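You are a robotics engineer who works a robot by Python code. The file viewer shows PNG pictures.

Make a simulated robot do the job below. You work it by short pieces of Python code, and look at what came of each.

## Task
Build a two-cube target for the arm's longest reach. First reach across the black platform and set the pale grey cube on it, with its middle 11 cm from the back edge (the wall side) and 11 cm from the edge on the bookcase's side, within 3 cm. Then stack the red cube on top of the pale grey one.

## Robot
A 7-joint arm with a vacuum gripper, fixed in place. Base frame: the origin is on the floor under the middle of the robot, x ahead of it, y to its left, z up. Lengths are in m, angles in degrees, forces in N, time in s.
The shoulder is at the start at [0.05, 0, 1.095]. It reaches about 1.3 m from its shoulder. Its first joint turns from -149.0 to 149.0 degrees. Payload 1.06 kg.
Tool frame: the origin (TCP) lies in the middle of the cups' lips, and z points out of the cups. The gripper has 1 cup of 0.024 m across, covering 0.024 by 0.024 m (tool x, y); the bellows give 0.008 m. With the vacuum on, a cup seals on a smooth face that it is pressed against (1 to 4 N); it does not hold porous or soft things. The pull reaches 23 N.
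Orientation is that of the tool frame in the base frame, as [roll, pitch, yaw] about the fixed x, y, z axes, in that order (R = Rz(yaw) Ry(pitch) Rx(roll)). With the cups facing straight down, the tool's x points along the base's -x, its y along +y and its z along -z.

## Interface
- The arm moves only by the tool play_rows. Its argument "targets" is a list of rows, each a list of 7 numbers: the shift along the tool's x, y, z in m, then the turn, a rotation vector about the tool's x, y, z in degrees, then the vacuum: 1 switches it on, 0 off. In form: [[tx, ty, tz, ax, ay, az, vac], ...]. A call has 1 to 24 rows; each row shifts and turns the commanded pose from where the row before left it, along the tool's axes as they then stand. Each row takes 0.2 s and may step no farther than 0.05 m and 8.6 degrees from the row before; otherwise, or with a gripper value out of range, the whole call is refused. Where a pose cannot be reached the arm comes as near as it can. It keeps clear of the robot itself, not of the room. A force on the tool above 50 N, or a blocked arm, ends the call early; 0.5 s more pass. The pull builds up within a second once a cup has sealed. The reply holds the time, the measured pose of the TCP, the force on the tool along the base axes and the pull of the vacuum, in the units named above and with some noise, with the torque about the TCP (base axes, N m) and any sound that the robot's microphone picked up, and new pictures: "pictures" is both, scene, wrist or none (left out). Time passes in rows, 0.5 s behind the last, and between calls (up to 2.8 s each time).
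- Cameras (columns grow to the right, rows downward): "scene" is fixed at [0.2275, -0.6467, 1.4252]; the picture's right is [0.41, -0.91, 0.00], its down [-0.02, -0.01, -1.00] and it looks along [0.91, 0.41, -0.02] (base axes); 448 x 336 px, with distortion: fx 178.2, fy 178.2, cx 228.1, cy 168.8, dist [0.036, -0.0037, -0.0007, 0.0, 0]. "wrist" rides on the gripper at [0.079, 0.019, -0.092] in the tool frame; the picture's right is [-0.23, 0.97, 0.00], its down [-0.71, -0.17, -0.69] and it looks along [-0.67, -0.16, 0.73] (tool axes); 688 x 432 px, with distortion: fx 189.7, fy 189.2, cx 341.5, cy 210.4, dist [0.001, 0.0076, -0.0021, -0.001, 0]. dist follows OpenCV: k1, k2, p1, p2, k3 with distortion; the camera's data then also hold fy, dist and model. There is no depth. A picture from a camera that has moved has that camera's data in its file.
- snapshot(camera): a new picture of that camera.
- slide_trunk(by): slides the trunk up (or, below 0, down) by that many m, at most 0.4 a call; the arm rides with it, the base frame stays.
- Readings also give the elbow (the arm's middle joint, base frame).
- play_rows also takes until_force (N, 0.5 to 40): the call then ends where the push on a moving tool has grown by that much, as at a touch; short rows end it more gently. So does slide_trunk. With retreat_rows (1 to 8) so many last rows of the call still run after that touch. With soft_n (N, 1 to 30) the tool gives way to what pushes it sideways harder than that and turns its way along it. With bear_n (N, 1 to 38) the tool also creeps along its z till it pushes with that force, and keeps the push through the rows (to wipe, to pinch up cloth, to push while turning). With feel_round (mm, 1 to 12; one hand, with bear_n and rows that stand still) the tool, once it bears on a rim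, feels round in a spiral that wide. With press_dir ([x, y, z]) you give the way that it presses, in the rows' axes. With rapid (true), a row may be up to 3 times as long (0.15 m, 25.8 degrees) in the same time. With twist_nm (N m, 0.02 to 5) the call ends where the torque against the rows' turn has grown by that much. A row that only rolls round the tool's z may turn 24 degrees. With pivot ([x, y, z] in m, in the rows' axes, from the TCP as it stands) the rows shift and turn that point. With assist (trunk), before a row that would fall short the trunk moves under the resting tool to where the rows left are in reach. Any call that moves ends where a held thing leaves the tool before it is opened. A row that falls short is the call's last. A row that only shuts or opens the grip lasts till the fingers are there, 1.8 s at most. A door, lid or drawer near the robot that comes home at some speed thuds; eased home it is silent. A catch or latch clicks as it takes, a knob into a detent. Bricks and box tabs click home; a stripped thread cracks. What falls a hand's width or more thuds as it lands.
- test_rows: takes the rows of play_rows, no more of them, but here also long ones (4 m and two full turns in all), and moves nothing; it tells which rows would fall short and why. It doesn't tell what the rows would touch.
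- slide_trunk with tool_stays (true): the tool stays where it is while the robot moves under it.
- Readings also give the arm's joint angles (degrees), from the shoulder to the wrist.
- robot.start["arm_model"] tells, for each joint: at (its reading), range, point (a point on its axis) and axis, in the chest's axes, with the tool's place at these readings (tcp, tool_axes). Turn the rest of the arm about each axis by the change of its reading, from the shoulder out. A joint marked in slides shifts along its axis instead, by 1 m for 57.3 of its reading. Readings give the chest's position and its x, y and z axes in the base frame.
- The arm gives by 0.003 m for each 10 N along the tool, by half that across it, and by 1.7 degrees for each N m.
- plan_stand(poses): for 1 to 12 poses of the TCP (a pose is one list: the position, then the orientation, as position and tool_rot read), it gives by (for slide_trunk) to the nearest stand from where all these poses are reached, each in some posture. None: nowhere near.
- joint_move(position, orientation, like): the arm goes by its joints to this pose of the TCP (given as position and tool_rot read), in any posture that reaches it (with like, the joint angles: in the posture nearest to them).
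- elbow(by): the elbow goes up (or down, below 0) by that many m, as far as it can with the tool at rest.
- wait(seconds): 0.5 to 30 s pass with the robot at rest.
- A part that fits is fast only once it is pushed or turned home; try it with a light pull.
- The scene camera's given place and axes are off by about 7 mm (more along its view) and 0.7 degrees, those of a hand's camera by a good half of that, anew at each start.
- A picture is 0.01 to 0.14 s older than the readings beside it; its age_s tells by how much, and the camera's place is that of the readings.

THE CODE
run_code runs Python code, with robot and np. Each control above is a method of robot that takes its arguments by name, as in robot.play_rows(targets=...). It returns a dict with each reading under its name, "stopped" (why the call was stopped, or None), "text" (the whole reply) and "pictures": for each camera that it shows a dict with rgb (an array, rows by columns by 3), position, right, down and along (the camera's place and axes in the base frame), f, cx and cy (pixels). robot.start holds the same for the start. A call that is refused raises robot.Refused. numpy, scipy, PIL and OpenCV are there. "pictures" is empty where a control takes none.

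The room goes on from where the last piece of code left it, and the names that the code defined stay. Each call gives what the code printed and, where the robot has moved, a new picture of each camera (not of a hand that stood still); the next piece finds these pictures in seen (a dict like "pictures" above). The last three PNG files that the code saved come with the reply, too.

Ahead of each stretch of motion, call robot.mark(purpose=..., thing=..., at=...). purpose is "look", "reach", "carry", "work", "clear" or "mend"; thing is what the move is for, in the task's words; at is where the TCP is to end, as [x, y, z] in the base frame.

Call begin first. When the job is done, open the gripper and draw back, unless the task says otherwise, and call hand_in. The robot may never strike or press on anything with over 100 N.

Request:
begin()

```text
The code runs in /workdir/runs/start0.
time: 0.0
position: [0.6672, -0.1535, 1.0703]
tool_rot: [180.0, 0.0, -180.0]
ft_force: [-1.3, -0.1, 0.9]
moment: [-0.02, -0.02, -0.01]
pull: 0.0
joint angles: [14.0, 104.8, 4.7, 5.4, 0.0, -104.8, -14.0]
elbow: [0.5714, -0.1305, 1.2386]
trunk travel left (down, up): [-0.59, 0.12]
chest position: [0.0007, 0.0001, 1.0938]
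chest axes: [[1.0, 0.0004, 0.0], [-0.0004, 1.0, 0.0], [0.0, 0.0, 1.0]]
at 0 s; pictures: scene, wrist
```

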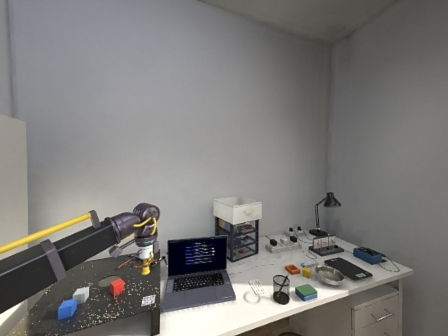

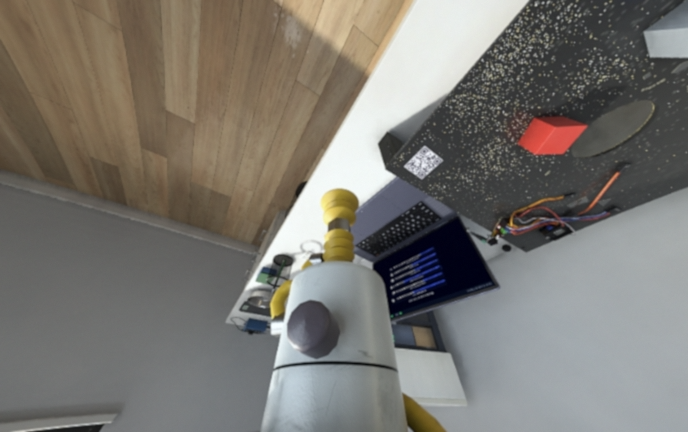

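```python
from PIL import Image
import cv2
s=robot.start
print({k:v for k,v in s.items() if k not in('pictures',)})
for n,p in s['pictures'].items():
    print(n,{k:v for k,v in p.items() if k!='rgb'})
sc=s['pictures']['scene']['rgb']; wr=s['pictures']['wrist']['rgb']
Image.fromarray(sc).resize((1792,1344),Image.LANCZOS).save('a.png')
Image.fromarray(sc[220:336,0:200]).resize((1600,928),Image.BICUBIC).save('b.png')
Image.fromarray(wr).resize((688*2,432*2),Image.LANCZOS).save('c.png')
```

```text
{'stopped': None, 'text': 'time: 0.0\nposition: [0.6672, -0.1535, 1.0703]\ntool_rot: [180.0, 0.0, -180.0]\nft_force: [-1.3, -0.1, 0.9]\nmoment: [-0.02, -0.02, -0.01]\npull: 0.0\njoint angles: [14.0, 104.8, 4.7, 5.4, 0.0, -104.8, -14.0]\nelbow: [0.5714, -0.1305, 1.2386]\ntrunk travel left (down, up): [-0.59, 0.12]\nchest position: [0.0007, 0.0001, 1.0938]\nchest axes: [[1.0, 0.0004, 0.0], [-0.0004, 1.0, 0.0], [0.0, 0.0, 1.0]]', 'time': 0.0, 'position': [0.6672, -0.1535, 1.0703], 'tool_rot': [180.0, 0.0, -180.0], 'ft_force': [-1.3, -0.1, 0.9], 'moment': [-0.02, -0.02, -0.01], 'pull': 0.0, 'joint angles': [14.0, 104.8, 4.7, 5.4, 0.0, -104.8, -14.0], 'elbow': [0.5714, -0.1305, 1.2386], 'trunk travel left (down, up)': [-0.59, 0.12], 'chest position': [0.0007, 0.0001, 1.0938], 'chest axes': [[1.0, 0.0004, 0.0], [-0.0004, 1.0, 0.0], [0.0, 0.0, 1.0]], 'arm_model': {'at': [13.95, 104.84, 4.73, 5.44, 0.0, -104.84, -13.97], 'range': [[-147.0, 147.0], [38.0, 138.0], [0.0, 18.0], [0.0, 18.0], [-164.0, 164.0], [-115.0, 115.0], [-172.0, 172.0]], 'point': [[0.05, 0.0, -0.1299], [0.05, 0.0, 0.0001], [0.4651, -0.1032, 0.1134], [0.5729, -0.1299, 0.1428], [0.5729, -0.1299, 0.1428], [0.6667, -0.1533, 0.1685], [0.6667, -0.1533, 0.1035]], 'axis': [[0.0, 0.0, -1.0], [-0.2411, -0.9705, 0.0], [0.9381, -0.2331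, 0.2561], [0.9381, -0.2331, 0.2561], [0.9381, -0.2331, 0.2561], [-0.2411, -0.9705, 0.0], [0.0, 0.0, -1.0]], 'slides': [False, False, True, True, False, False, False], 'tcp': [0.6667, -0.1533, -0.0245], 'tool_axes': [[-1.0, -0.0004, 0.0], [-0.0004, 1.0, 0.0], [0.0, 0.0, -1.0]]}}
scene {'position': array([ 0.2275, -0.6467,  1.4252]), 'right': array([ 0.4121, -0.9112,  0.    ]), 'down': array([-0.0203, -0.0092, -0.9998]), 'along': array([ 0.9109,  0.412 , -0.0223]), 'f': 178.2, 'cx': 228.1, 'cy': 168.8, 'fy': 178.2, 'dist': array([ 0.036 , -0.0037, -0.0007,  0.    ,  0.    ]), 'model': 'radial', 'age_s': 0.101}
wrist {'position': array([ 0.589 , -0.1347,  1.1622]), 'right': array([ 0.2342,  0.9722, -0.0011]), 'down': array([ 0.7092, -0.17  ,  0.6843]), 'along': array([ 0.6651, -0.161 , -0.7293]), 'f': 189.7, 'cx': 341.5, 'cy': 210.4, 'fy': 189.2, 'dist': array([ 0.001 ,  0.0076, -0.0021, -0.001 ,  0.    ]), 'model': 'radial', 'age_s': 0.045}
at 0 s; pictures: a.png, b.png, c.png
```

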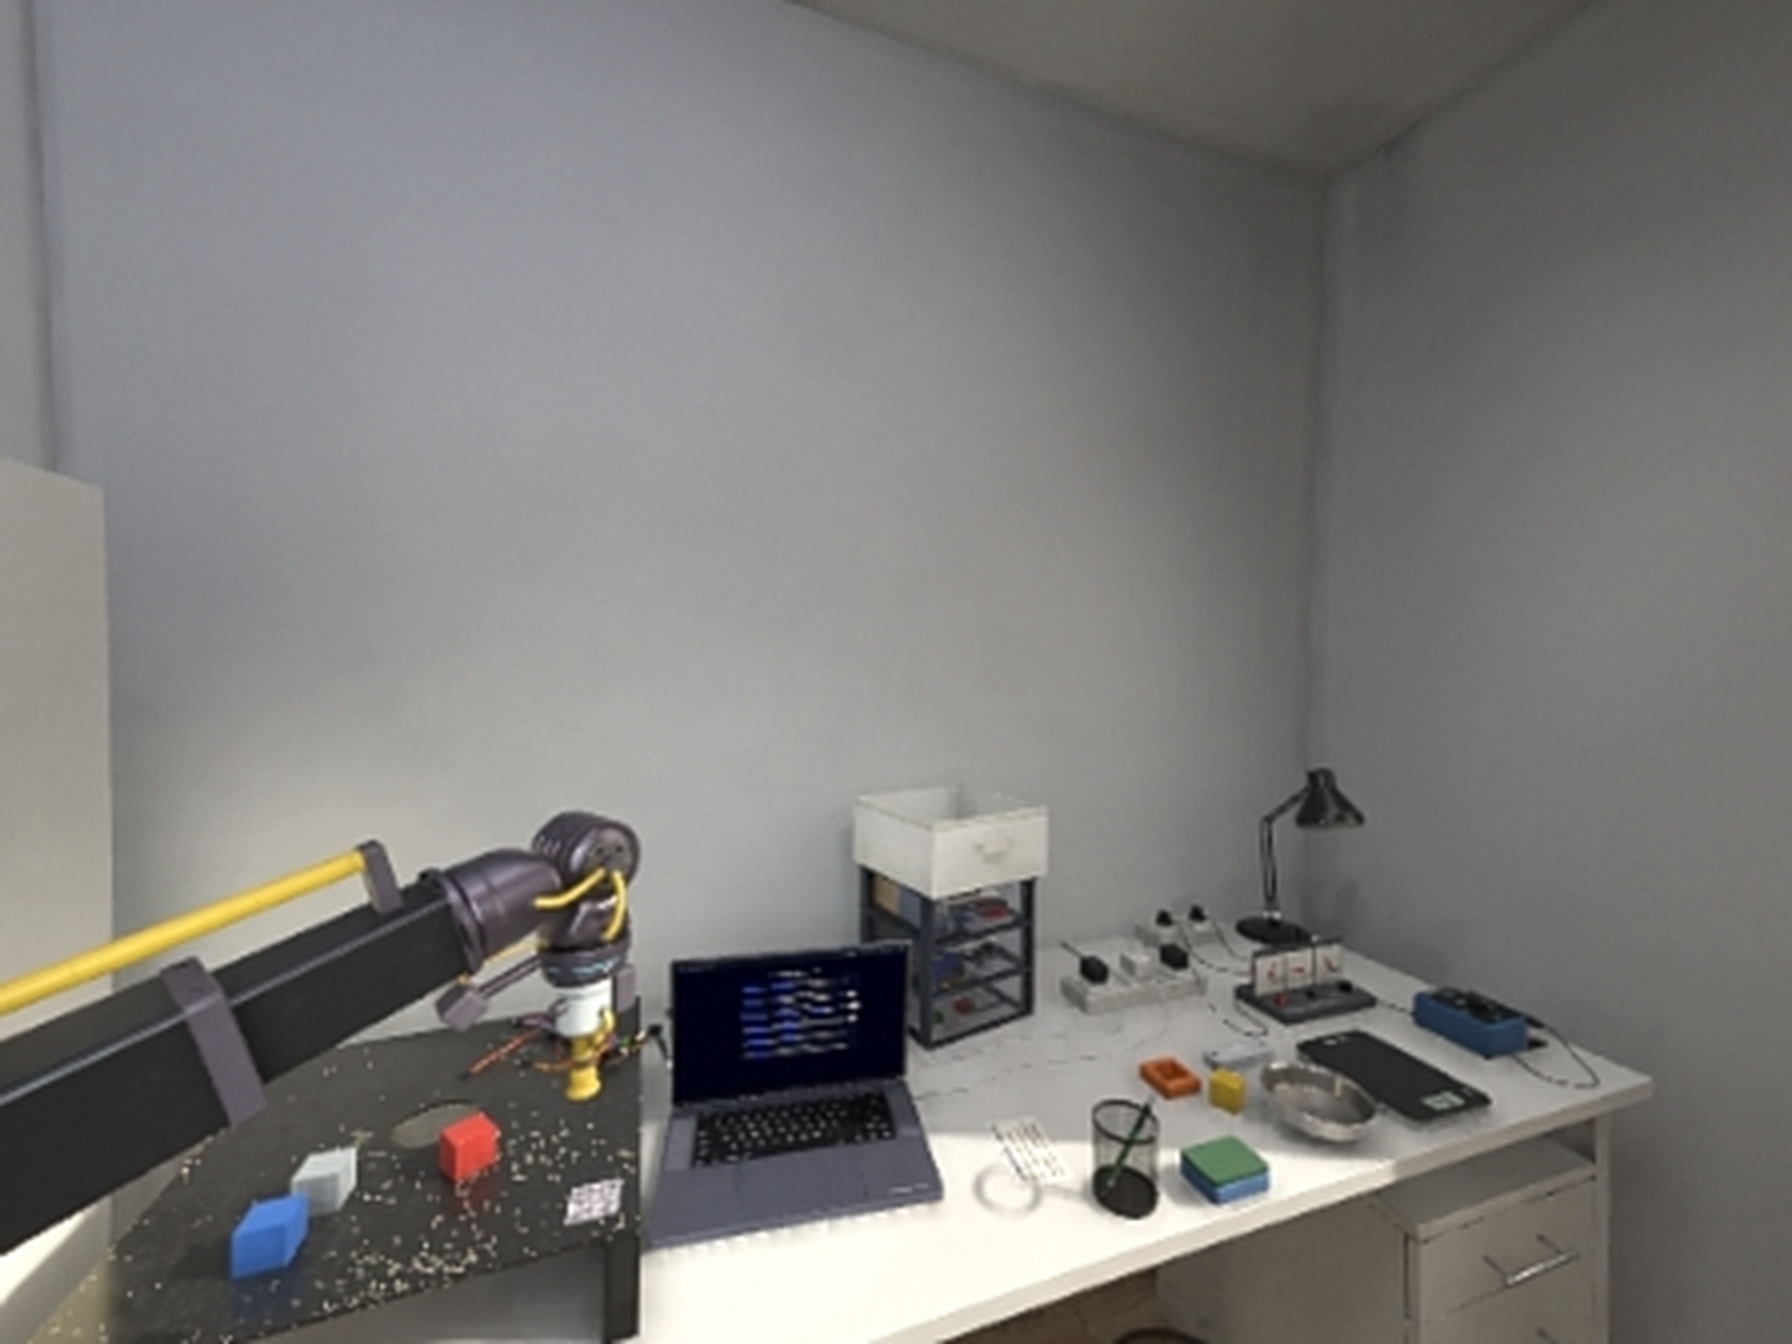

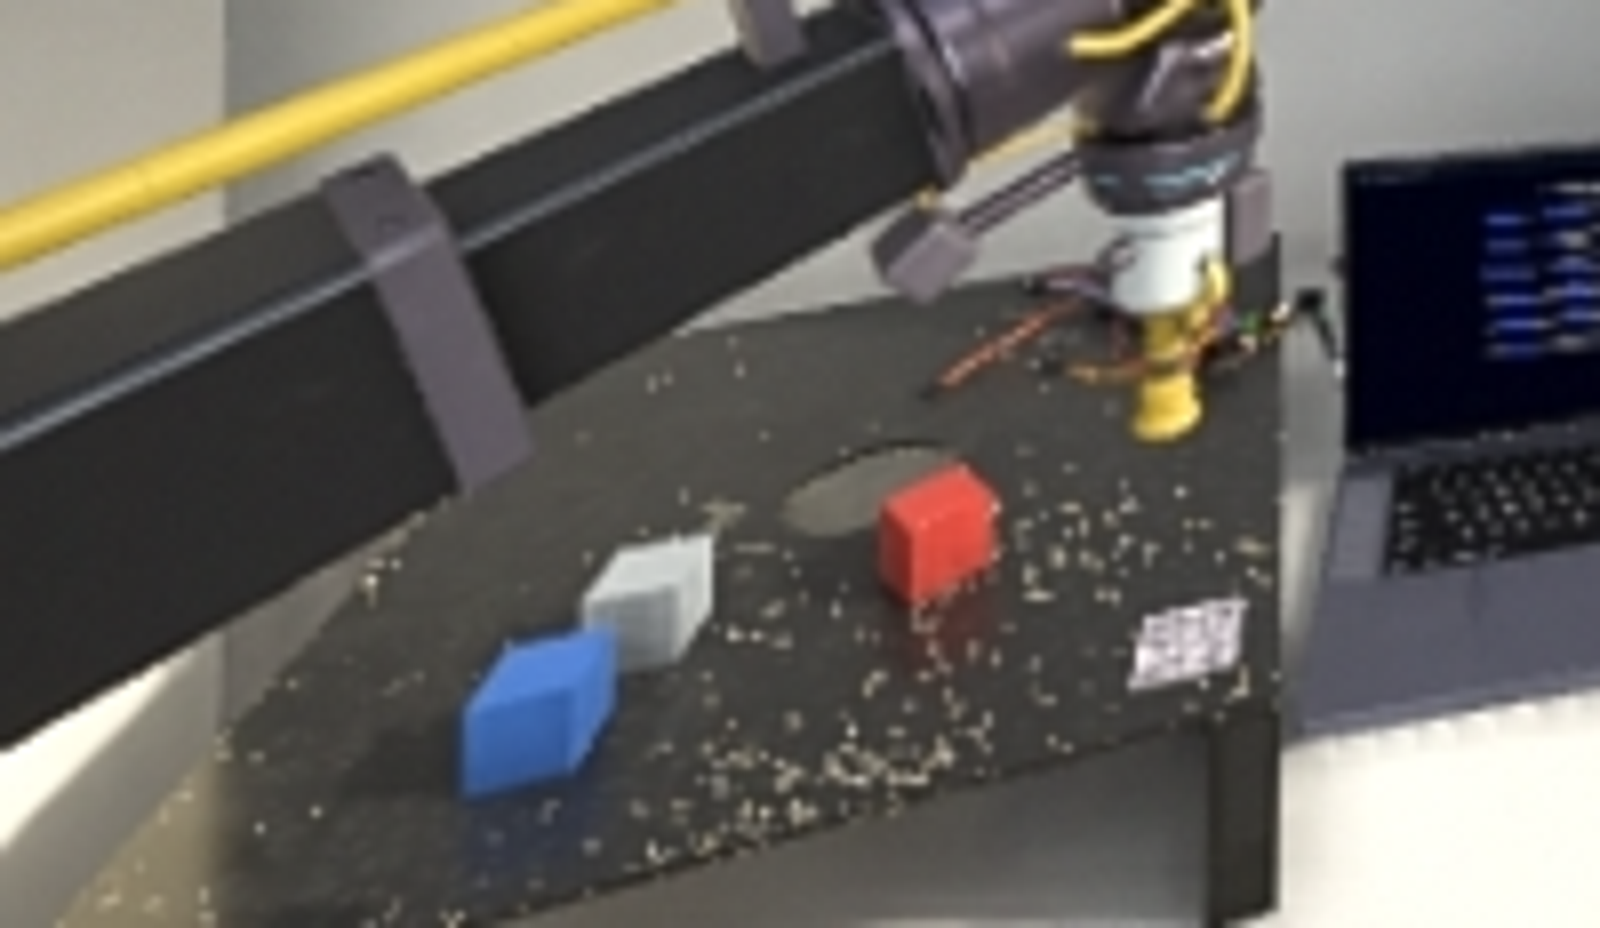

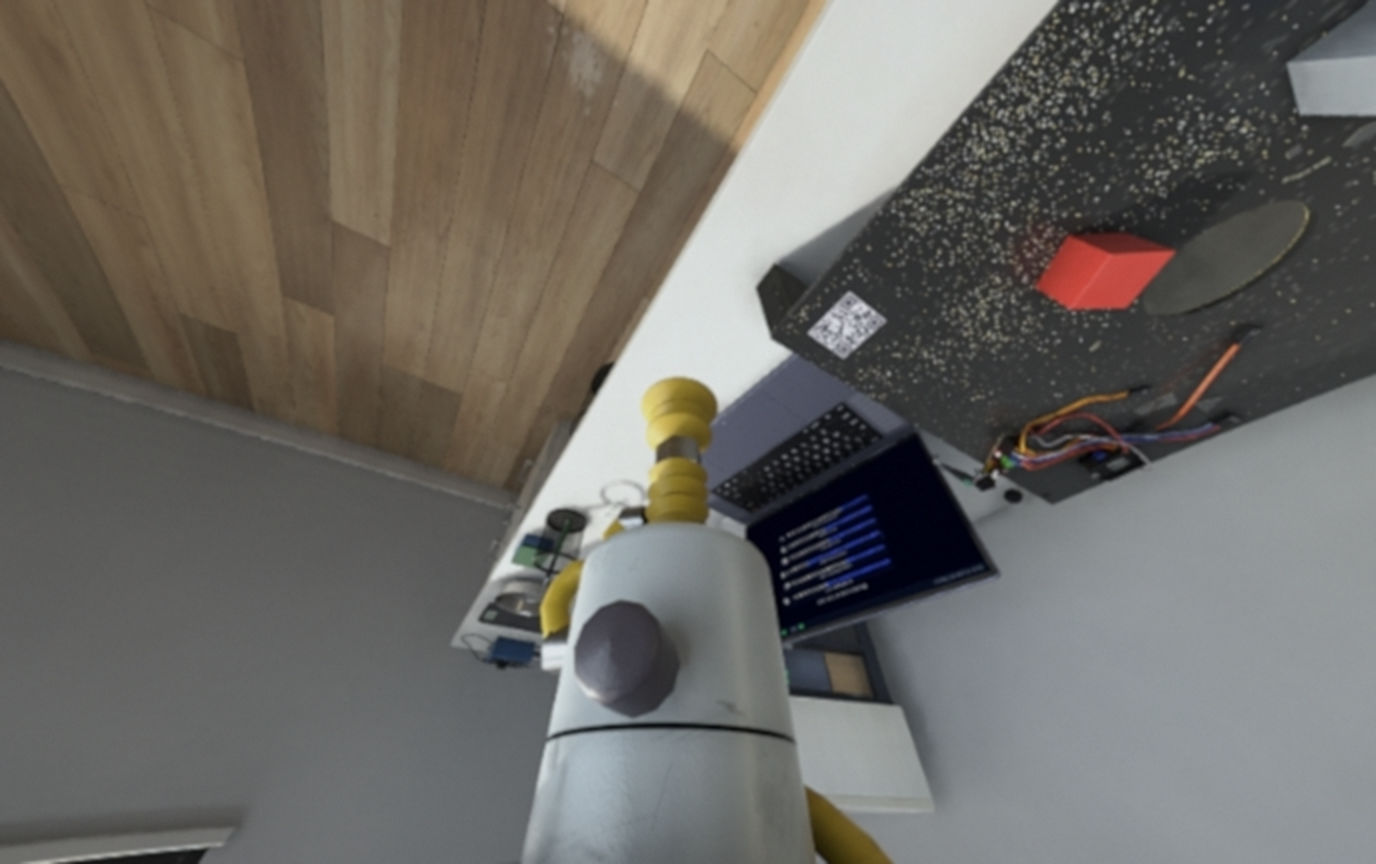

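```python
def snap(cam,n=6):
    ims=[];p=None
    for i in range(n):
        r=robot.snapshot(camera=cam); p=r['pictures'][cam]; ims.append(p['rgb'].astype(float))
    p=dict(p); p['rgb']=np.clip(np.mean(ims,0),0,255).astype(np.uint8); return p
S0=snap('scene',8); W0=snap('wrist',8)
def K(p): return np.array([[p['f'],0,p['cx']],[0,p['fy'],p['cy']],[0,0,1.]])
def Rm(p): return np.array([p['right'],p['down'],p['along']]).T
def ray(p,uv):
    u=cv2.undistortPointsIter(np.array([[uv]],float),K(p),np.array(p['dist'],float),None,None,(3,100,1e-9))[0,0]
    d=Rm(p)@np.array([u[0],u[1],1.]); return d/np.linalg.norm(d)
def proj(p,X):
    X=np.atleast_2d(np.array(X,float)); c=(X-p['position'])@Rm(p)
    return cv2.projectPoints(c,np.zeros(3),np.zeros(3),K(p),np.array(p['dist'],float))[0][:,0]
def onz(p,uv,z):
    d=ray(p,uv); return p['position']+d*(z-p['position'][2])/d[2]
def tri(obs):
    A=np.zeros((3,3));b=np.zeros(3)
    for p,uv in obs:
        d=ray(p,uv);M=np.eye(3)-np.outer(d,d);A+=M;b+=M@p['position']
    X=np.linalg.solve(A,b)
    return X,[np.round(proj(p,X)[0]-uv,1) for p,uv in obs]
from PIL import ImageDraw
def crop(p,x0,y0,x1,y1,k,name,pts=None,grid=10,gamma=1.0,lines=None):
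    a=p['rgb'][y0:y1,x0:x1]
    a=(255*(a/255.)**gamma).astype(np.uint8)
    im=Image.fromarray(a).resize(((x1-x0)*k,(y1-y0)*k),Image.BICUBIC); d=ImageDraw.Draw(im)
    f=lambda u,v:((u-x0+.5)*k,(v-y0+.5)*k)
    if grid:
        for u in range(-(-x0//grid)*grid,x1,grid):
            X=f(u,0)[0]; d.line([X,0,X,8],fill=(0,255,0)); d.text((X+2,8),str(u),fill=(0,255,0))
            for v in range(-(-y0//grid)*grid,y1,grid):
                X,Y=f(u,v); d.ellipse([X-1,Y-1,X+1,Y+1],fill=(0,255,0))
        for v in range(-(-y0//grid)*grid,y1,grid):
            Y=f(0,v)[1]; d.line([0,Y,8,Y],fill=(0,255,0)); d.text((10,Y-5),str(v),fill=(0,255,0))
    if pts is not None:
        for u,v in pts:
            X,Y=f(u,v); d.ellipse([X-3,Y-3,X+3,Y+3],outline=(255,0,255))
    if lines is not None:
        for L in lines:
            d.line([f(*q) for q in L],fill=(0,255,255))
    im.save(name)
crop(S0,40,260,170,336,12,'a.png',gamma=0.8)
crop(W0,490,90,620,180,12,'b.png',gamma=0.8)
crop(W0,370,110,560,270,8,'c.png',gamma=0.8)
print(robot.snapshot(camera='scene')['text'])
```

```text
taken
at 0 s; pictures: a.png, b.png, c.png
```

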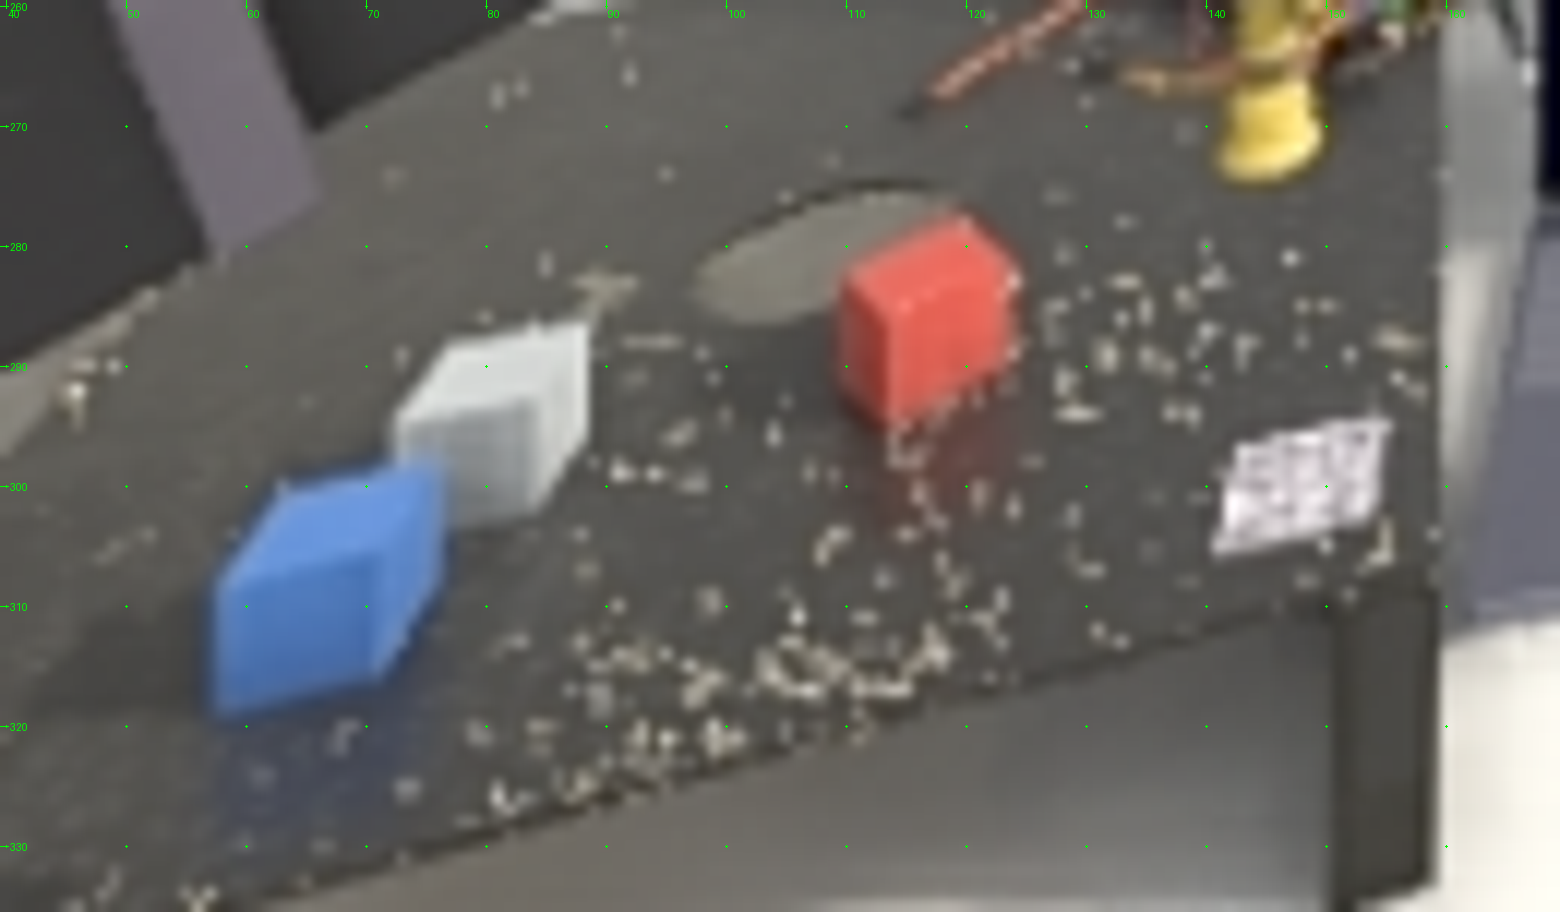

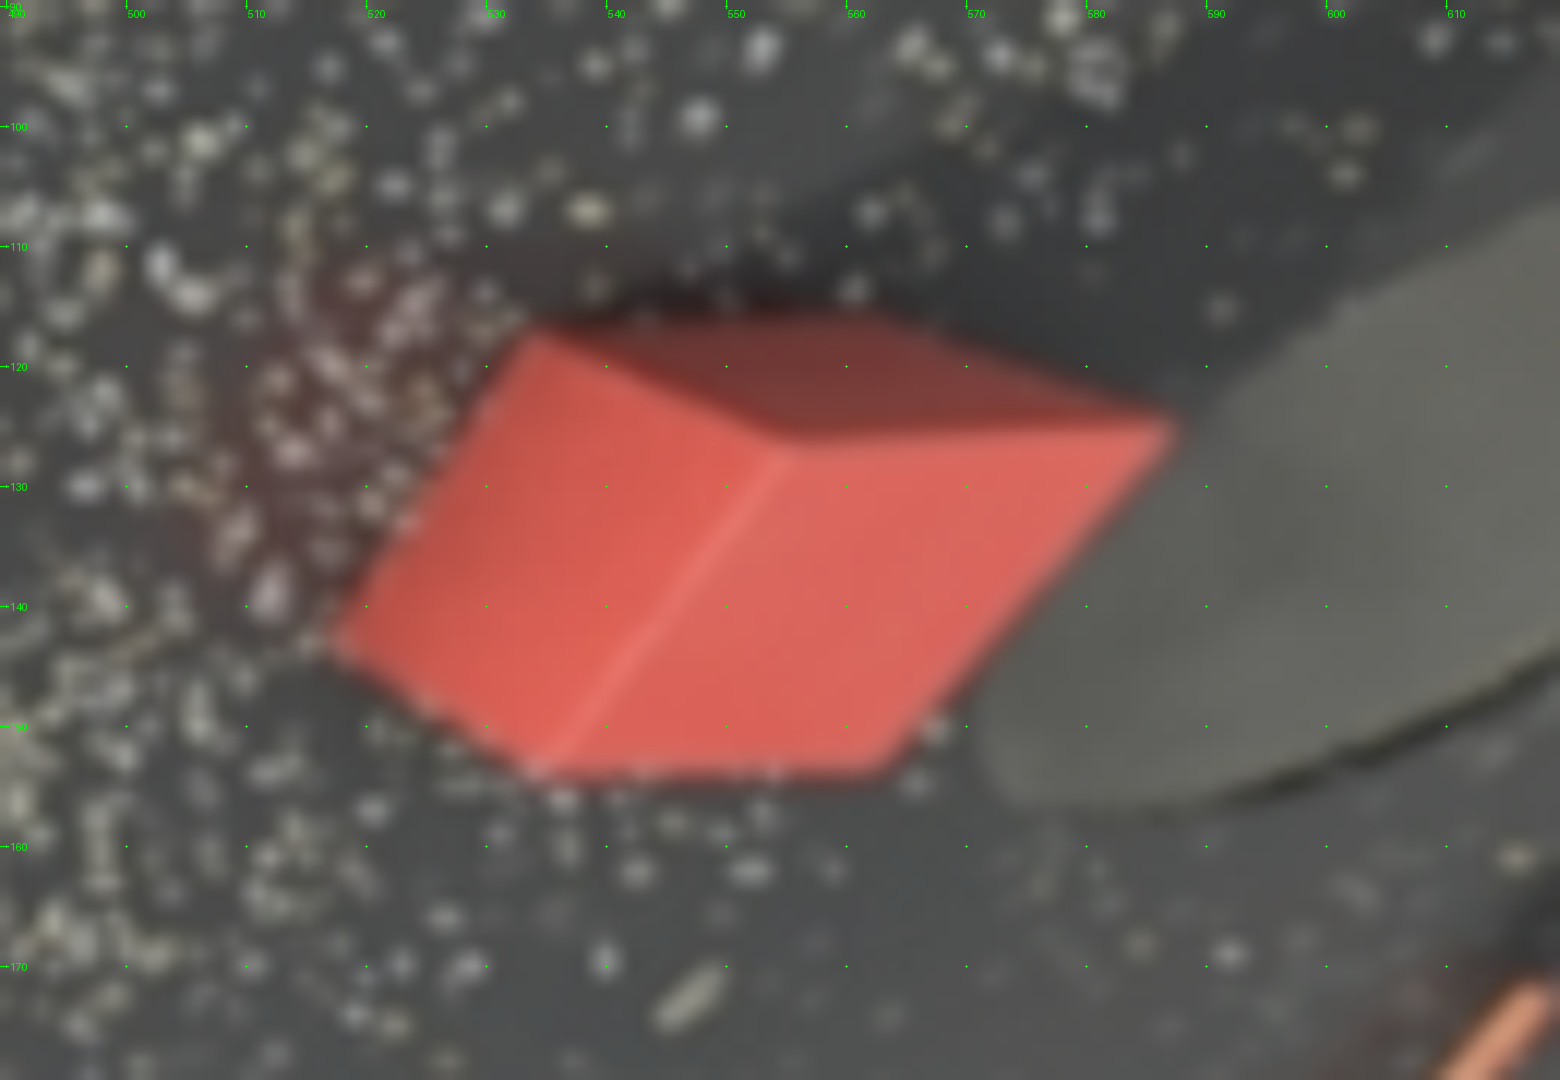

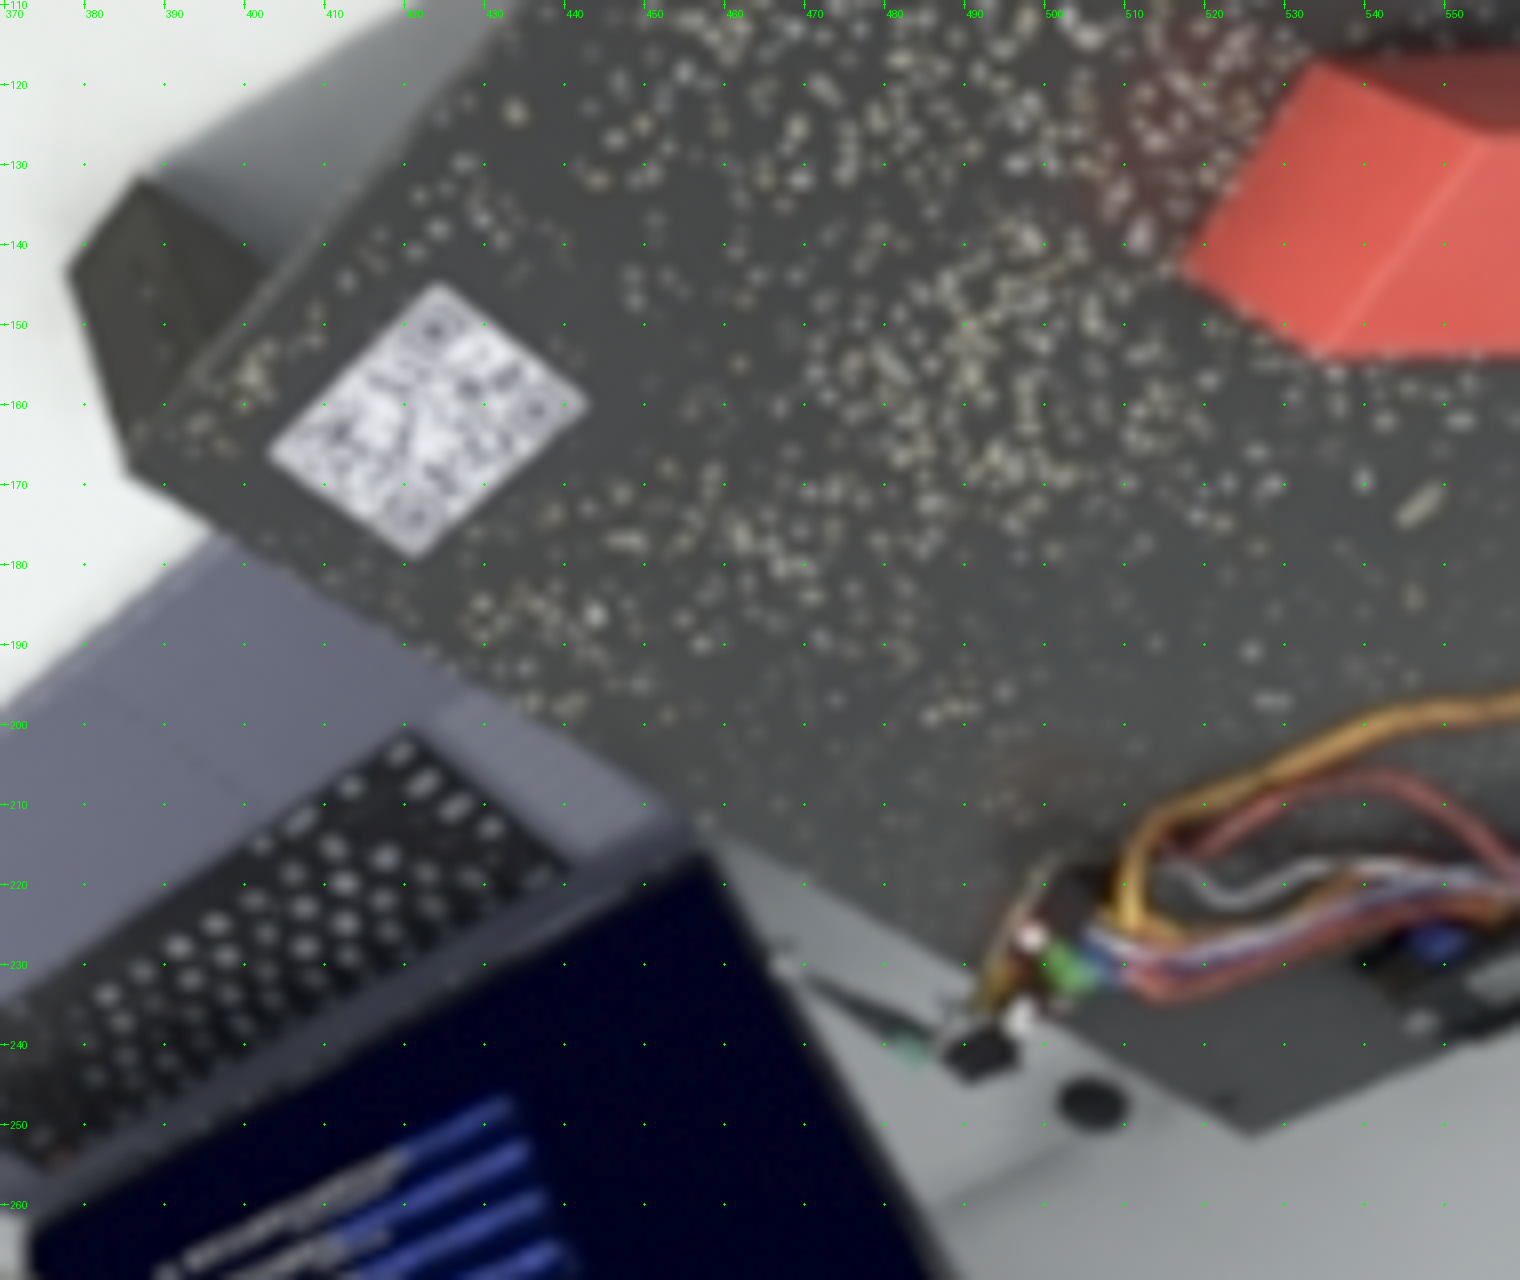

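```python
pairs={'qFL':((140.5,305.7),(424.3,144.6)),'qFR':((153.8,302.7),(402.6,166)),'qBR':((155.4,294.1),(421.2,179.4)),'qBL':((142.5,296.7),(443.5,160)),
'pFR':((159.3,308),(385.5,168)),'pBR':((159.5,249),(526,251.5)),
'rN':((113.7,285.5),(555,126.3)),'rR':((124,281.5),(534.5,154.5)),'rF':((119.5,277.3),(563,153.8)),'rL':((109.5,282),(587.5,124.6)),'rNb':((113.7,295.5),(534,117)),'rRb':((124,290.5),(517,143))}
for k,(a,b) in pairs.items():
    X,e=tri([(S0,a),(W0,b)]); print(k,X.round(4),e)
print(proj(S0,s['position']),proj(W0,s['position']))
crop(S0,0,225,170,336,9,'a.png',gamma=0.7)
crop(W0,560,0,688,220,6,'b.png',gamma=0.7)
crop(S0,0,90,100,336,5,'c.png',gamma=1,grid=20)
```

```text
qFL [ 0.7442 -0.0328  0.8619] [array([ 1.7, -1.3]), array([ 1.5, -4.2])]
qFR [ 0.7758 -0.0688  0.8625] [array([ 1.3, -1.4]), array([ 0.7, -3.4])]
qBR [ 0.8137 -0.036   0.8622] [array([ 1. , -1.2]), array([ 0.4, -2.8])]
qBL [ 7.795e-01 -6.000e-04  8.641e-01] [array([ 1.4, -1.2]), array([ 1.2, -3.6])]
pFR [ 0.7796 -0.0965  0.8489] [array([ 1.6, -1.9]), array([ 0.6, -4.2])]
pBR [1.0698 0.2068 0.8959] [array([-0. ,  0.1]), array([0.2, 0.3])]
rN [0.7397 0.1213 0.9016] [array([ 2. , -0.5]), array([ 7. , -5.5])]
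rR [0.7805 0.1151 0.8974] [array([ 1.7, -0.9]), array([ 3.7, -4.5])]
rF [0.7782 0.1403 0.9113] [array([ 2. , -0.8]), array([ 5.7, -5.3])]
rL [0.7509 0.166  0.8974] [array([ 2.1, -0.2]), array([ 9.4, -5.7])]
rNb [0.747  0.1329 0.8504] [array([ 1.9, -0.5]), array([ 5.1, -4.5])]
rRb [0.7846 0.1208 0.8521] [array([ 1.6, -0.8]), array([ 3.1, -3.8])]
[[148.67616479 269.82671809]] [[341.7145397 203.8391651]]
at 0 s; pictures: a.png, b.png, c.png
```

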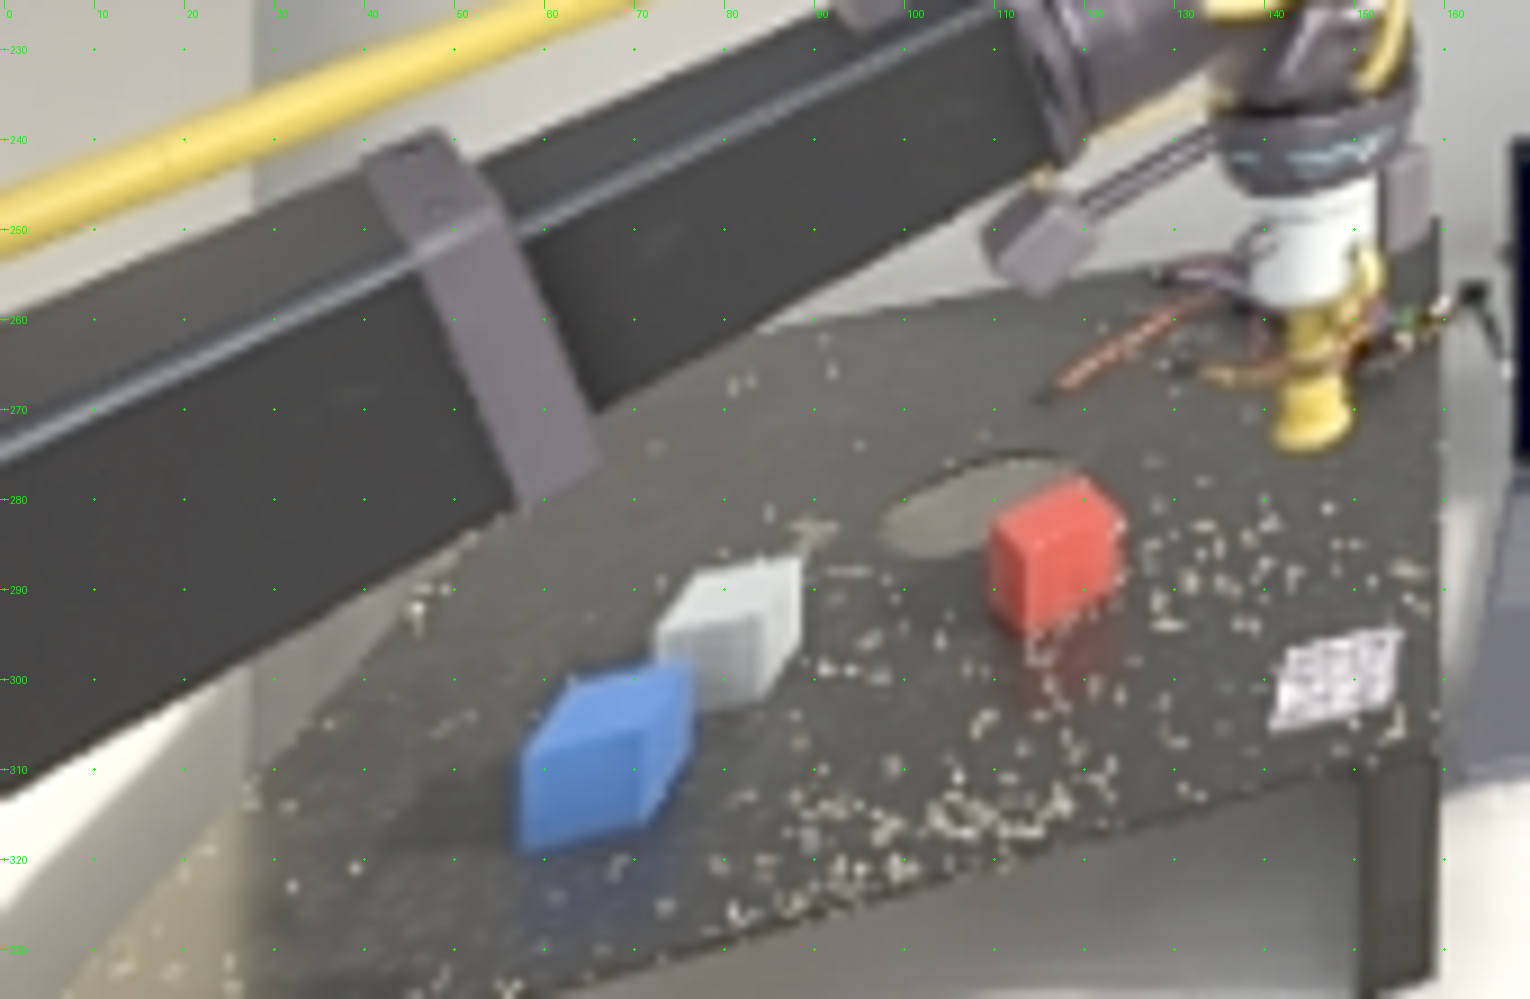

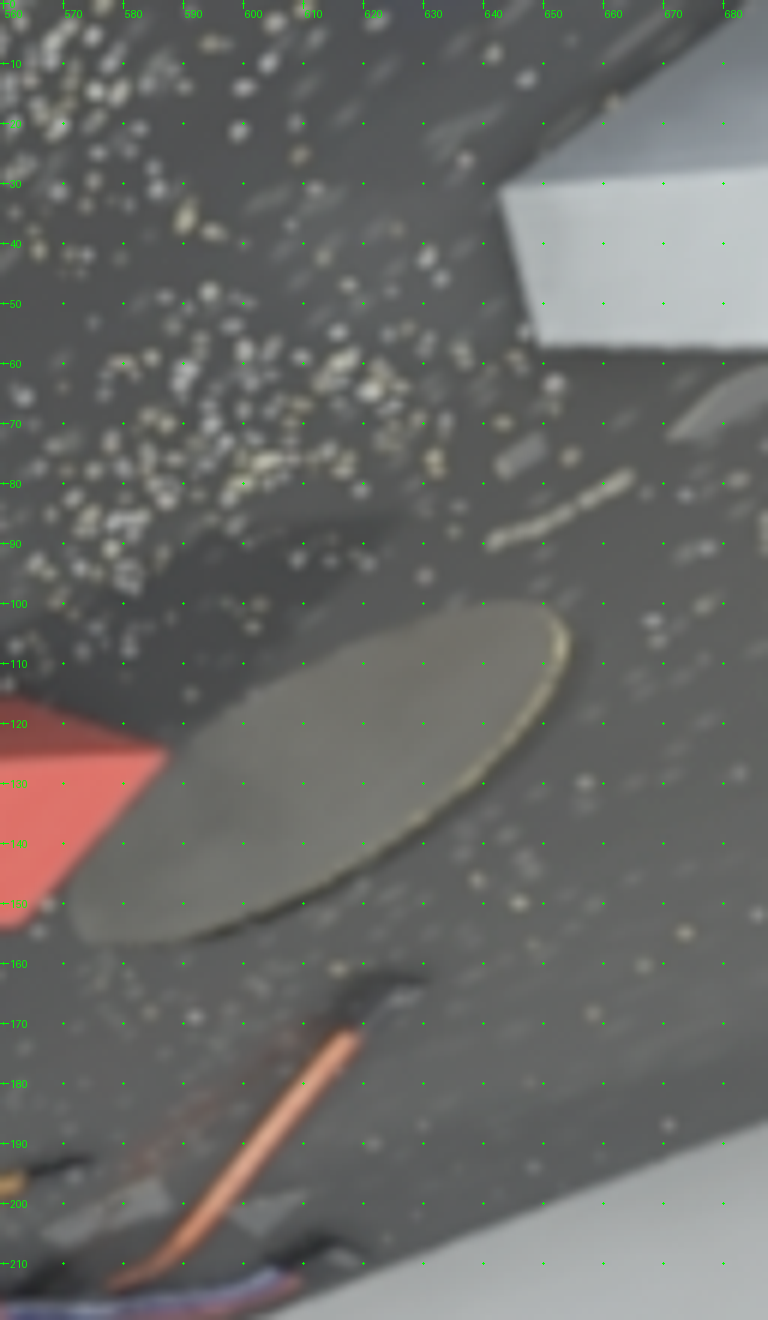

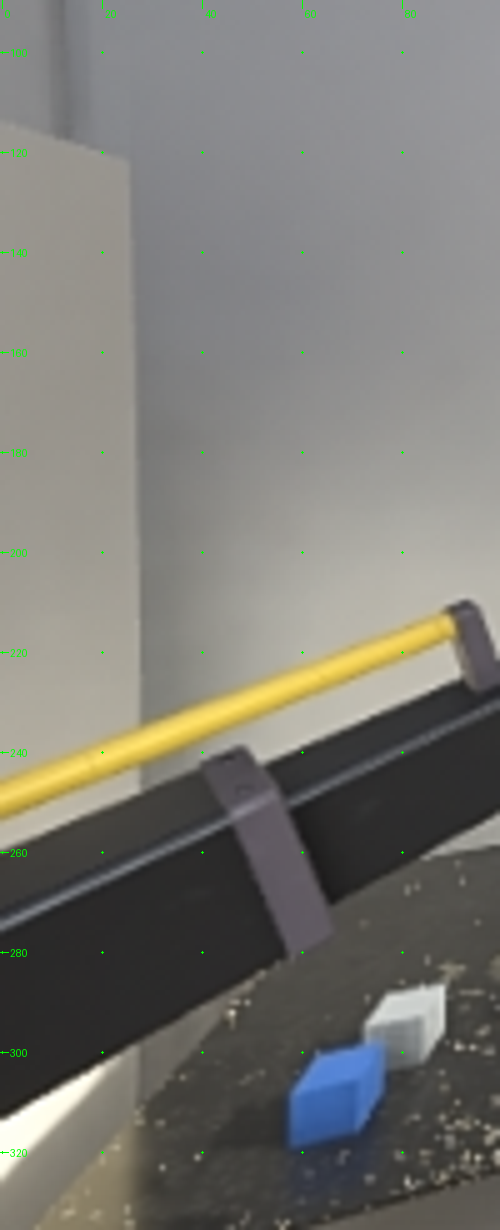

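```python
from scipy.optimize import least_squares
from scipy.spatial.transform import Rotation as Rot
def adj(p,d):
    q=dict(p); R=Rm(p); U,_,Vt=np.linalg.svd(R); R=U@Vt
    R2=R@Rot.from_rotvec(d[3:6]).as_matrix()
    q['position']=np.array(p['position'])+R@d[:3]; q['right'],q['down'],q['along']=R2.T; return q
def cubev(x,y,th,a,z):
    c,s_=np.cos(th),np.sin(th)
    out=[]
    for h in (a,0):
        for u,v in((-1,-1),(1,-1),(1,1),(-1,1)):
            out.append([x+a/2*(c*u-s_*v),y+a/2*(s_*u+c*v),z+h])
    return np.array(out)
flat=[pairs[k] for k in('qFL','qFR','qBR','qBL','pFR','pBR')]
redS={0:(113.7,285.5),1:(124,281.5),2:(119.5,277.3),3:(109.5,282),4:(113.7,295.5),5:(124,290.5),7:(109.7,291.5)}
redW={0:(555,126.3),1:(534.5,154.5),2:(563,153.8),3:(587.5,124.6),4:(534,117),5:(517,143),7:(562,115.5)}
greyS={0:(72.3,294.5),1:(83.8,292.6),2:(88.5,286.2),3:(77,288.3),5:(84.3,302.2),6:(88.6,295.7)}
greyW={5:(642.5,30.5),6:(649.3,57)}
blueS={0:(57.3,307.8),1:(70.5,305.3),2:(76.3,297.8),3:(63.3,300),4:(57.3,319),5:(71.3,316),6:(76.5,307.5)}
def res(x):
    S=adj(S0,x[:6]);W=adj(W0,x[6:12]);z=x[12];a=x[13]
    r=[x[:3]/[.006,.006,.012],x[3:6]/np.radians(.6),x[6:9]/[.003,.003,.006],x[9:12]/np.radians(.35)]
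    for i,(u,v) in enumerate(flat):
        X=[*x[23+2*i:25+2*i],z]; w=.5 if i<4 else 1.5
        r+=[(proj(S,X)[0]-u)/w,(proj(W,X)[0]-v)/.5]
    for j,(oS,oW) in enumerate(((redS,redW),(greyS,greyW),(blueS,{}))):
        V=cubev(*x[14+3*j:17+3*j],a,z)
        for k,u in oS.items(): r.append((proj(S,V[k])[0]-u)/.5)
        for k,u in oW.items(): r.append((proj(W,V[k])[0]-u)/.7)
    r.append((proj(S,s['position'])[0]-(145.3,272.2))/.6)
    r.append((proj(W,s['position'])[0]-(339.5,202))/[1,2])
    return np.concatenate(r)
x0=np.r_[np.zeros(12),.86,.045,.76,.14,-.2,.65,.27,.7,.57,.2,.7,np.array([tri([(S0,a),(W0,b)])[0][:2] for a,b in flat]).ravel()]
f=least_squares(res,x0); x=f.x
sd=np.sqrt(np.diag(np.linalg.inv(f.jac.T@f.jac)))
np.set_printoptions(suppress=True,precision=4,linewidth=150)
print(f.cost,len(f.fun)); print(x[:3],np.degrees(x[3:6]),x[6:9],np.degrees(x[9:12])); print(x[12:14],sd[12:14]); print(x[14:23].reshape(3,3),sd[14:23]); print(x[23:].reshape(-1,2)); print(f.fun.round(1))
S=adj(S0,x[:6]);W=adj(W0,x[6:12]);z=x[12]
def ortho(p,z,x0=0.3,x1=1.3,y0=-.2,y1=.9,k=1000):
    xs=np.arange(x1,x0,-1/k);ys=np.arange(y1,y0,-1/k)
    X,Y=np.meshgrid(xs,ys,indexing='ij');P=np.stack([X,Y,np.full_like(X,z)],-1).reshape(-1,3)
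    uv=proj(p,P).astype(np.float32); c=(P-p['position'])@Rm(p); uv[(c[:,2]<0.01)]=-10
    uv=uv.reshape(*X.shape,2)
    im=cv2.remap(p['rgb'],uv[...,0],uv[...,1],cv2.INTER_CUBIC)
    im=Image.fromarray((255*(im/255.)**.7).astype(np.uint8)); d=ImageDraw.Draw(im)
    for xx in np.arange(np.ceil(x0*10)/10,x1,.1):
        for yy in np.arange(np.ceil(y0*10)/10,y1,.1):
            u,v=(y1-yy)*k,(x1-xx)*k; d.ellipse([u-1,v-1,u+1,v+1],fill=(0,255,0)); d.text((u+2,v),f'{xx:.1f},{yy:.1f}',fill=(0,255,0))
    return im
ortho(S,z).save('a.png');ortho(W,z).save('b.png')
```

```text
11.321785746501277 98
[ 0.002  -0.0017  0.0107] [ 0.0178  0.1799 -0.3303] [ 0.0014  0.0012 -0.0037] [-0.0686 -0.0002  0.0354]
[0.8559 0.0402] [0.0044 0.0006]
[[ 0.7744  0.1434 -0.2127]
 [ 0.6804  0.2284 -0.8491]
 [ 0.6227  0.1987 -0.8374]] [0.0037 0.0044 0.0127 0.0032 0.0057 0.0132 0.0029 0.0054 0.0248]
[[ 0.7554 -0.0296]
 [ 0.7882 -0.066 ]
 [ 0.8269 -0.0317]
 [ 0.7933  0.0053]
 [ 0.7849 -0.0971]
 [ 1.1475  0.264 ]]
[ 0.3 -0.3  0.9  0.   0.3 -0.6  0.5  0.4 -0.6 -0.2 -0.   0.1  0.3  0.4  0.2  0.   0.3  0.2  0.1 -0.1 -0.5 -0.2 -0.1  0.1  0.   0.2  0.   0.1 -0.2
 -1.5 -0.1 -0.2  0.2  0.1  0.  -0.  -0.   1.  -0.6 -1.   0.4  0.8  0.5  0.9 -0.3 -0.4 -0.8 -1.2 -0.1 -0.   0.8  0.3  0.2 -0.3 -0.2 -0.8  0.5  0.4
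 -0.8  0.2 -0.5  0.2 -0.4  0.3 -0.6  0.8  0.9 -0.2  0.5 -0.2  0.4 -0.1 -0.4  0.3 -0.  -0.5  0.3  0.4 -0.3 -0.6 -0.2  0.5  1.1 -0.4  0.4 -0.8  0.5
  0.1 -0.6  0.2 -0.9 -0.2 -0.3  0.3  0.  -0.4  0.1  0. ]
at 0 s; pictures: a.png, b.png
```

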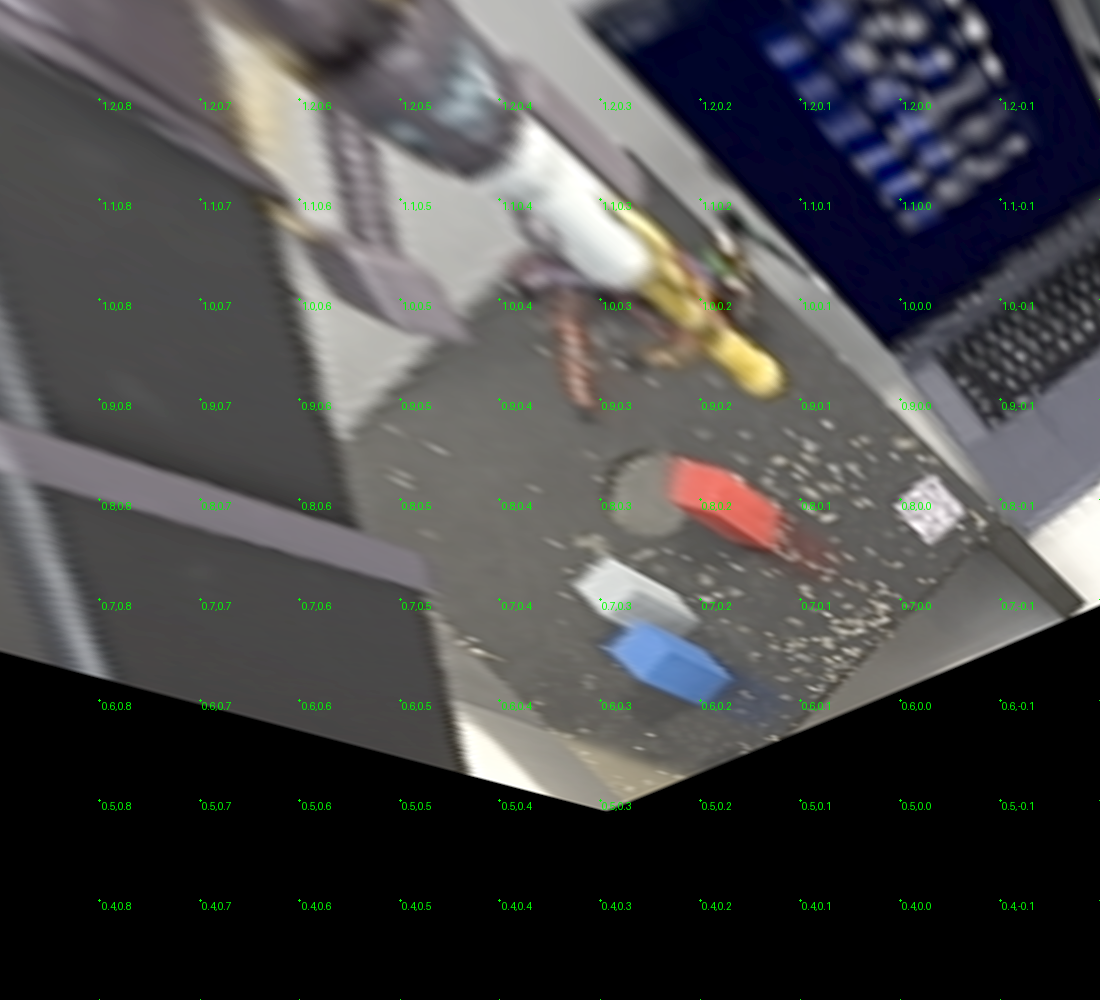

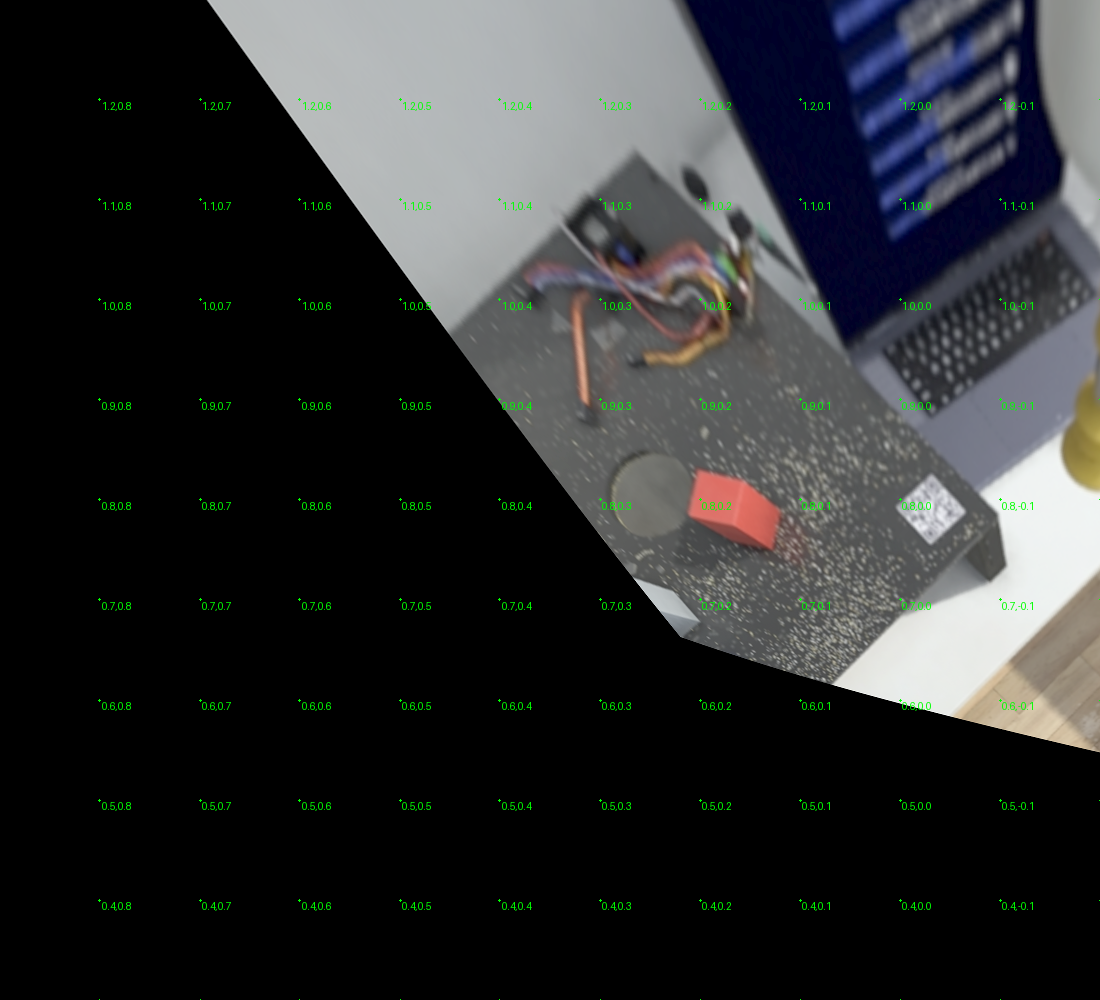

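```python
def Rdown(yaw): return Rot.from_euler('z',yaw,degrees=True).as_matrix()@np.diag([-1.,1,-1])
cmd={'p':np.array(s['position']),'yaw':0.}
def mkrows(P,Y,vac):
    rows=[];p=cmd['p'].copy();y=cmd['yaw']
    for q,w in zip(P,Y):
        d=Rdown(y).T@(np.array(q)-p); rows.append([*map(float,d),0.,0.,float(-(w-y)),vac]); p=np.array(q);y=w
    return rows
def plan(ctrl,yaw,vac,step=0.035,n=None,yawspan=(0,1)):
    C=np.array([cmd['p'],*ctrl],float)
    from scipy.special import comb
    t=np.linspace(0,1,400);m=len(C)-1
    B=sum(comb(m,i)*(t**i*(1-t)**(m-i))[:,None]*C[i] for i in range(m+1))
    L=np.r_[0,np.cumsum(np.linalg.norm(np.diff(B,axis=0),axis=1))]
    if n is None: n=max(3,int(np.ceil(max(L[-1]*1.5/0.047,L[-1]/step,abs(yaw-cmd['yaw'])*1.5/8))))
    u=np.arange(1,n+1)/n;u=3*u**2-2*u**3
    P=np.stack([np.interp(u*L[-1],L,B[:,i]) for i in range(3)],1)
    w=np.clip((u-yawspan[0])/(yawspan[1]-yawspan[0]),0,1)
    Y=cmd['yaw']+(yaw-cmd['yaw'])*w
    return mkrows(P,Y,vac),P,Y
def go(ctrl,yaw,vac,**kw):
    rows,P,Y=plan(ctrl,yaw,vac,**kw)
    r=robot.play_rows(targets=rows)
    if r['stopped']: cmd['p']=np.array(r['position']); print('STOPPED',r['stopped'])
    else: cmd['p']=P[-1];cmd['yaw']=Y[-1]
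    print(r['text']); return r
tgt=[0.680,0.228,0.985]
rows,P,Y=plan([[0.675,0.15,1.06],tgt],40,0)
t=robot.test_rows(targets=rows); print(len(rows),t['text'])
print(robot.plan_stand(poses=[[0.68,0.228,0.89,180,0,-140],[0.81,0.445,0.89,180,0,-136],[0.774,0.143,0.89,180,0,-140],[0.81,0.445,1.0,180,0,-170]])['text'])
```

```text
13 every row is in reach
by: 0.0
at 0 s; pictures: scene, wrist
```

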